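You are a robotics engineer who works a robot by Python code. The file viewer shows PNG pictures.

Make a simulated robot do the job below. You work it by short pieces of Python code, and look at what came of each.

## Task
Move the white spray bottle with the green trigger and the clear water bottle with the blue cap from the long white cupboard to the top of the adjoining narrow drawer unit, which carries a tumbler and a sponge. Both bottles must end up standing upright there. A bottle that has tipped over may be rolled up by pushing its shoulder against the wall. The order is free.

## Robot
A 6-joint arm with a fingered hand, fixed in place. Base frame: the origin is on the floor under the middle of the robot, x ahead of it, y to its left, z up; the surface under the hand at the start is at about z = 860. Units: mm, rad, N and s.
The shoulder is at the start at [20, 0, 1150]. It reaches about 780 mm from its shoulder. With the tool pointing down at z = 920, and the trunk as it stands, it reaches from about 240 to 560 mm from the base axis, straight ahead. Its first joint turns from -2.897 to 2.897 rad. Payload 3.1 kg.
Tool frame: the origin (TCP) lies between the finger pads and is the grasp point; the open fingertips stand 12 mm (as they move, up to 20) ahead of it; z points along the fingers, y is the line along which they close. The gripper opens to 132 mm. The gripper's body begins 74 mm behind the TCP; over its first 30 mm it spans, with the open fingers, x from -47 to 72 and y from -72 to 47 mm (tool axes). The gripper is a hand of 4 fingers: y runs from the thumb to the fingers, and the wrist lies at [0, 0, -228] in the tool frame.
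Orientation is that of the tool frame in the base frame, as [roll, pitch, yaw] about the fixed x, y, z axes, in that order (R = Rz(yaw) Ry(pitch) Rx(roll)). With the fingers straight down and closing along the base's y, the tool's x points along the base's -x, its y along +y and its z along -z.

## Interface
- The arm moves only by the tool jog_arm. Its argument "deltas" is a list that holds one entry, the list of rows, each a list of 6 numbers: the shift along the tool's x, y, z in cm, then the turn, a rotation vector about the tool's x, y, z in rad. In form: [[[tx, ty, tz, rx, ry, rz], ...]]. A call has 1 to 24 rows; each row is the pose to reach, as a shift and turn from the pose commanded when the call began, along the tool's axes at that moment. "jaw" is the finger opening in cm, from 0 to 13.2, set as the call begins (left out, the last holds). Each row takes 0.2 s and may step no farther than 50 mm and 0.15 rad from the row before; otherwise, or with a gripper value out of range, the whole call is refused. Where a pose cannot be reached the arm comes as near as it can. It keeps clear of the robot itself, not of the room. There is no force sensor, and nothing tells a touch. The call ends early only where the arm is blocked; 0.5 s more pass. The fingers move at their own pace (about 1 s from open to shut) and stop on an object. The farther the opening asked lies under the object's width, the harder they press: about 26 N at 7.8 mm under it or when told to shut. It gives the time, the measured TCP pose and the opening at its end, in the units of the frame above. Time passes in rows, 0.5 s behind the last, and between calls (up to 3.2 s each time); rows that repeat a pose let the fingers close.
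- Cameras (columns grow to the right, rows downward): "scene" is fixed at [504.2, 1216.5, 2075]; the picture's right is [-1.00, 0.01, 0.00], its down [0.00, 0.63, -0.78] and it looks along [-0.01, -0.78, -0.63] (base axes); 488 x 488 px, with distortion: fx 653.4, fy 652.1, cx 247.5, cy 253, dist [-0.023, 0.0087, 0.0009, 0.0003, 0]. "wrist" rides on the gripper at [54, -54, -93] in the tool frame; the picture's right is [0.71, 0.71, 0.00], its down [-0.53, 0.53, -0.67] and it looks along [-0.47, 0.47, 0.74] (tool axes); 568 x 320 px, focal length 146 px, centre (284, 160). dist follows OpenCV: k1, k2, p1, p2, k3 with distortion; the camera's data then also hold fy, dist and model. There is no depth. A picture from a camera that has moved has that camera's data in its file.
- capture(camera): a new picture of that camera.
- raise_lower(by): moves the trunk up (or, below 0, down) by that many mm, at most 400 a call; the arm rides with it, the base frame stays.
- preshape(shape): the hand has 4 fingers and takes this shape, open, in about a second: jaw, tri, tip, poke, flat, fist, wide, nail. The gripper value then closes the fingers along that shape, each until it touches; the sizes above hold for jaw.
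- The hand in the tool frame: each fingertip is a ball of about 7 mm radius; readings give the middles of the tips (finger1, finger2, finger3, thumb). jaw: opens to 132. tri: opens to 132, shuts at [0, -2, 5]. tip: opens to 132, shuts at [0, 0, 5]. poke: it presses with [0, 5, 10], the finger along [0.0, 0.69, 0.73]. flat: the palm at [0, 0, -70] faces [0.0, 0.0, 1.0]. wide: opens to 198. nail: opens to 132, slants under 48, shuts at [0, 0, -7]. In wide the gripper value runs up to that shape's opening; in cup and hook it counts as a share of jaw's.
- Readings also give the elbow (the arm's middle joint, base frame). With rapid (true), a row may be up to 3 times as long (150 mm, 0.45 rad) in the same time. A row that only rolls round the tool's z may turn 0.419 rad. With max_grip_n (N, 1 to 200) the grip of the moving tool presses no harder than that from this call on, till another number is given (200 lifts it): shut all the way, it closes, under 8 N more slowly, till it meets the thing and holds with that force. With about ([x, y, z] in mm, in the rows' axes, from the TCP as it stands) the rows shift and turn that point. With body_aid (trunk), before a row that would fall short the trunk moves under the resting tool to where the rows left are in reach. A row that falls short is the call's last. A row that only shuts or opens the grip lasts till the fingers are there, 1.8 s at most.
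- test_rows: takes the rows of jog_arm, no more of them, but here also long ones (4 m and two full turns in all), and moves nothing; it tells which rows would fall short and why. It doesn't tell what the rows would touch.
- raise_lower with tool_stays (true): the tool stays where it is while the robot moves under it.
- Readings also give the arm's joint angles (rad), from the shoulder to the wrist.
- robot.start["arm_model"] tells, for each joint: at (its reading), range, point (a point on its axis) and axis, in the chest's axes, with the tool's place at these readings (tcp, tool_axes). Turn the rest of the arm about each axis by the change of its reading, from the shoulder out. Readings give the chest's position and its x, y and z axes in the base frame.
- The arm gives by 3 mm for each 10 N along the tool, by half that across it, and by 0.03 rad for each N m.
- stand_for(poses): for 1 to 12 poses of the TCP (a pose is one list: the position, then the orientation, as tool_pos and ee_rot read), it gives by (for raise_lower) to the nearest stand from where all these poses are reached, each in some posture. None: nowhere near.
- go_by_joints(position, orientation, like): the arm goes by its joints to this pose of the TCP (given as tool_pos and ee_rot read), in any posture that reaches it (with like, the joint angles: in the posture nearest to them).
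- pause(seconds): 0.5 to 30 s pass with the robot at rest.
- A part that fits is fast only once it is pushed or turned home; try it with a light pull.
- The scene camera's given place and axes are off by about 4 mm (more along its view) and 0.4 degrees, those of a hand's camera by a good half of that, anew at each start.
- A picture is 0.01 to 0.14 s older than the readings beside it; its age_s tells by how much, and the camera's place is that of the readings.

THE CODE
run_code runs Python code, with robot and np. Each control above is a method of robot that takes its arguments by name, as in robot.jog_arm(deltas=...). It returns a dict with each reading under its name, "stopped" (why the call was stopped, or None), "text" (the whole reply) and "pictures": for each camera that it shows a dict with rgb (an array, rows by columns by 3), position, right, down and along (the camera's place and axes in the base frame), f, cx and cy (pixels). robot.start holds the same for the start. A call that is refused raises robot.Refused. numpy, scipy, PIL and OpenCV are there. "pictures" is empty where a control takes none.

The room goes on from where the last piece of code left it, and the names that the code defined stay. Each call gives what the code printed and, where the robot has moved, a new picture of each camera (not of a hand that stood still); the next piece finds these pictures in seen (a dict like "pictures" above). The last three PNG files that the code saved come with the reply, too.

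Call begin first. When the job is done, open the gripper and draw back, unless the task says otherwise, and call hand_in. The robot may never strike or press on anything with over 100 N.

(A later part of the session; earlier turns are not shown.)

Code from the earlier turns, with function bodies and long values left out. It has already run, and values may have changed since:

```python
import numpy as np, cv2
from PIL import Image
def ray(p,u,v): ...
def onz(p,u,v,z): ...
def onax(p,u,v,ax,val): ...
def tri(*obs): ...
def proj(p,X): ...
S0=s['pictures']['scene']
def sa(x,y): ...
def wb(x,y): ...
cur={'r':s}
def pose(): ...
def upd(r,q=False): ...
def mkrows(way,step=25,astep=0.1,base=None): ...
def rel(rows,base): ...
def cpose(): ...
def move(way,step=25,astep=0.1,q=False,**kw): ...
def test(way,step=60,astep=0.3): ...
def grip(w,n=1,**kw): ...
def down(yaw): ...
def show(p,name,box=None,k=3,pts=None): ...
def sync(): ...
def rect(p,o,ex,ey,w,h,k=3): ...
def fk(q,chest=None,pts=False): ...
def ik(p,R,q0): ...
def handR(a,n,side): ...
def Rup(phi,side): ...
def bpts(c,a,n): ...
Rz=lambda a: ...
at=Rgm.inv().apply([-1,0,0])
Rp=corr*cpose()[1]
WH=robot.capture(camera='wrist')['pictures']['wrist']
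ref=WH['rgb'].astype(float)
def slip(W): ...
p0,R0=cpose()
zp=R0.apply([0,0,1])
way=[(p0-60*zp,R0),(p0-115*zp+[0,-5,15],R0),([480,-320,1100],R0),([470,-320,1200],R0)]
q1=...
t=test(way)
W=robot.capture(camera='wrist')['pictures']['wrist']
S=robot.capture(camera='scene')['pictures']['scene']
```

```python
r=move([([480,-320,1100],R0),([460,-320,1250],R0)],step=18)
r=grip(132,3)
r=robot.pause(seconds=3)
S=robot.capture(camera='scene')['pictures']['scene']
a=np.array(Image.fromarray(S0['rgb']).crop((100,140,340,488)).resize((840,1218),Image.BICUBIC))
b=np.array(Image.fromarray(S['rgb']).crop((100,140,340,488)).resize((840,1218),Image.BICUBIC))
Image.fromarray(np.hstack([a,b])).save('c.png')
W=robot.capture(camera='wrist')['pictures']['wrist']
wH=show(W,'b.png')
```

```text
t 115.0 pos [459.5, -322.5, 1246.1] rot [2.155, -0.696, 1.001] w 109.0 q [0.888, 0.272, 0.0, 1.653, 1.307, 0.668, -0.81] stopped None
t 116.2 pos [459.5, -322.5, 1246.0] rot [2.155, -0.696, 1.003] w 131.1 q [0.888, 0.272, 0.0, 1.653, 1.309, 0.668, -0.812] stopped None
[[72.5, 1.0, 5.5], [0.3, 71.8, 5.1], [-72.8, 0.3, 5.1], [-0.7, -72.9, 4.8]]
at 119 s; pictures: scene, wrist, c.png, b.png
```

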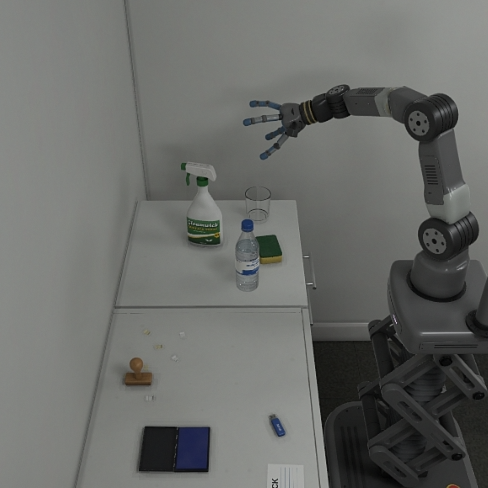

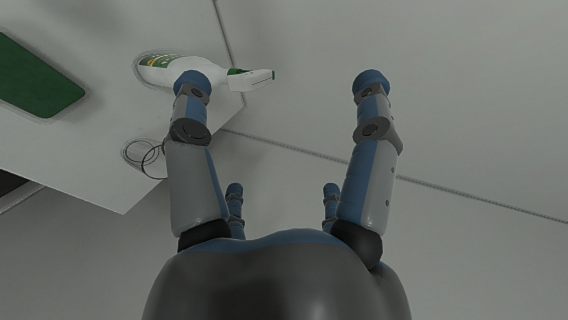

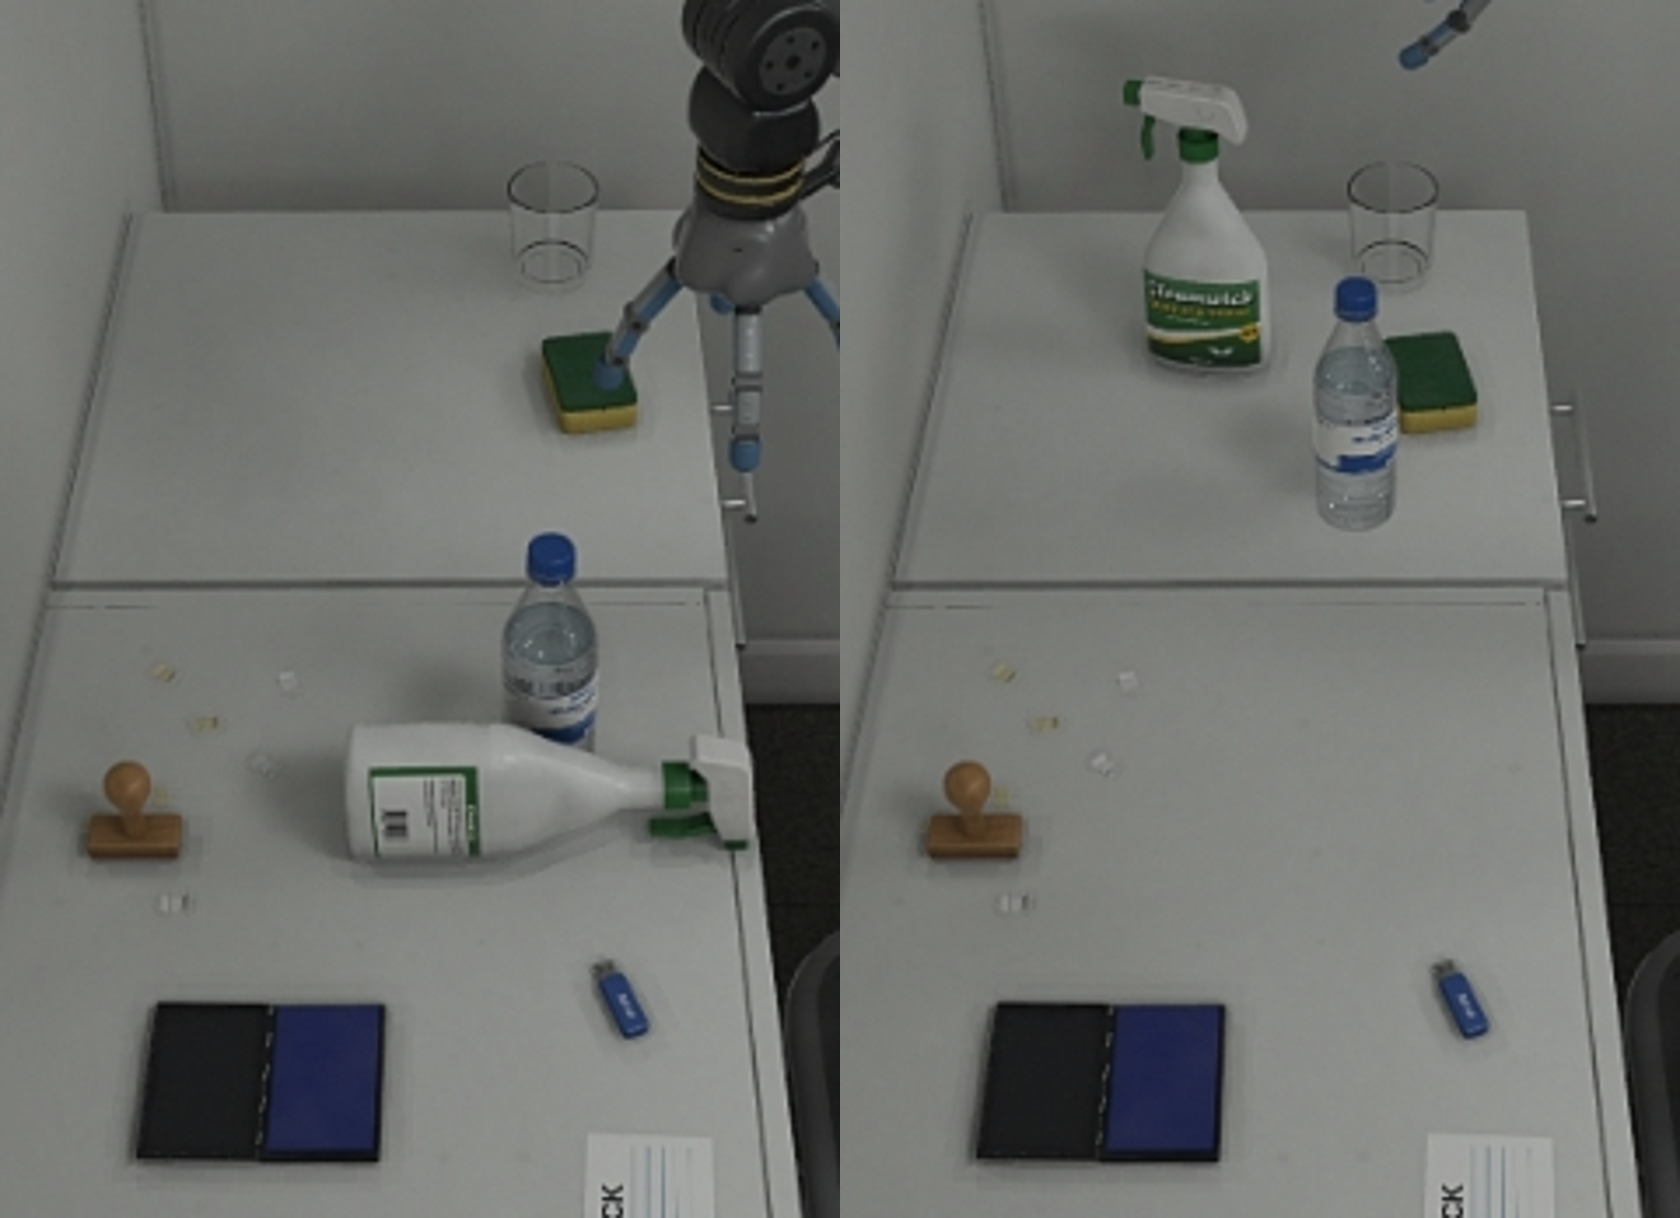

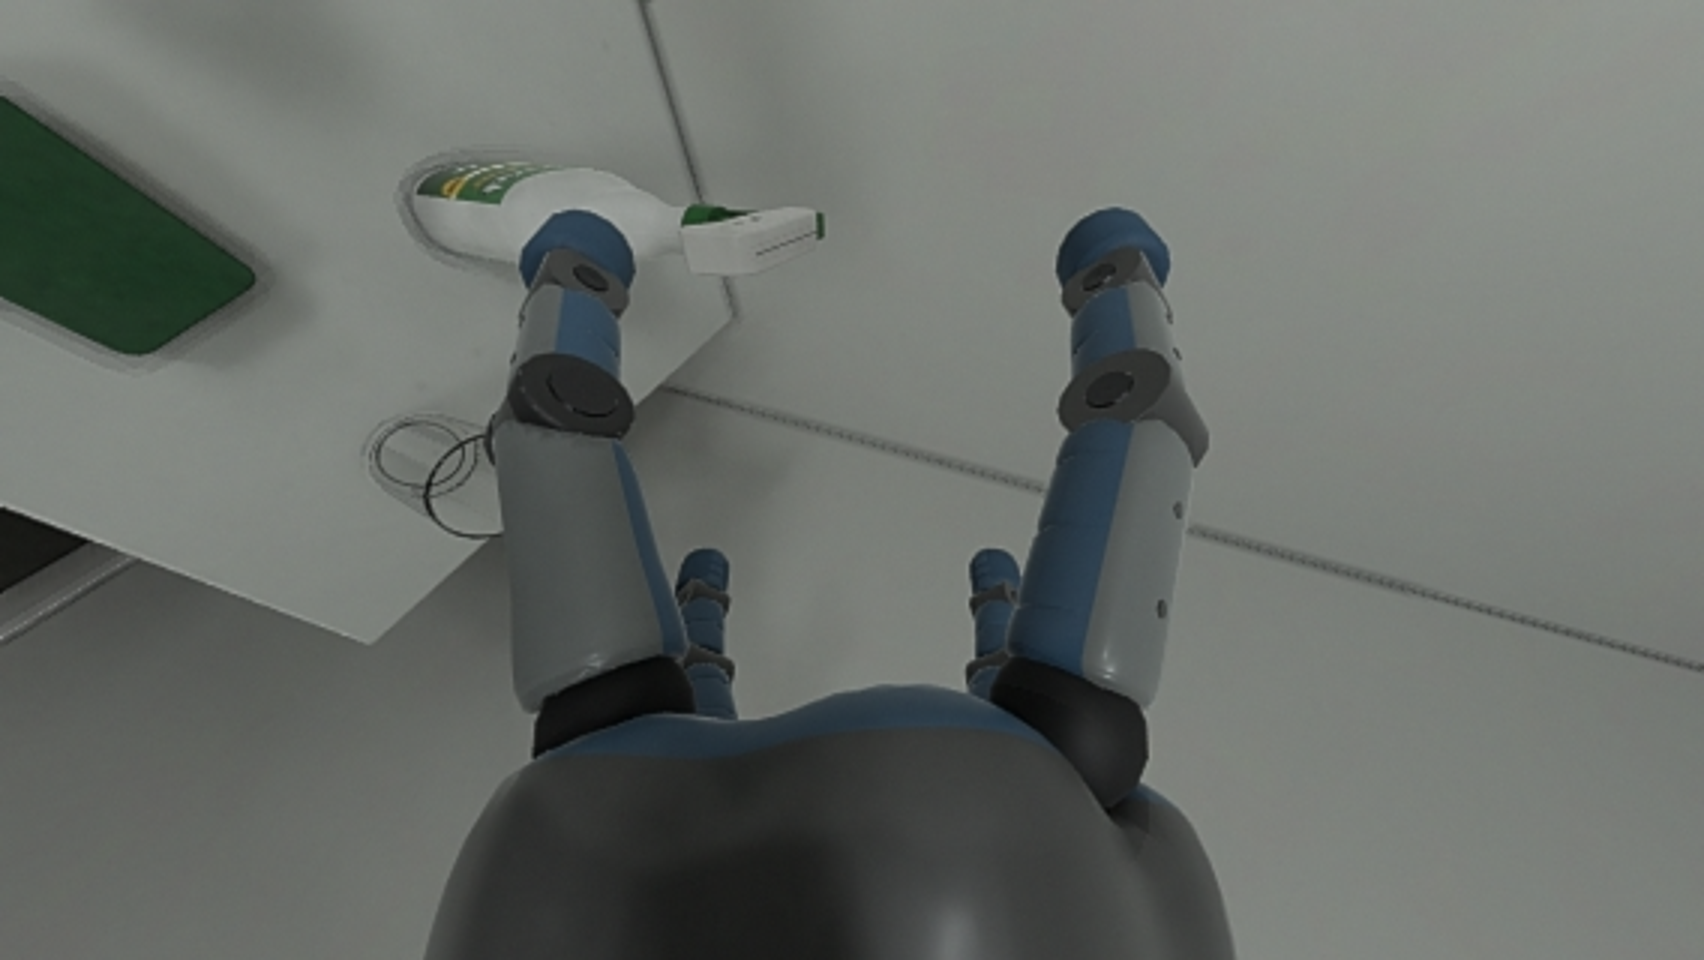

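Request:
hand_in()

```text
Handed in.
```

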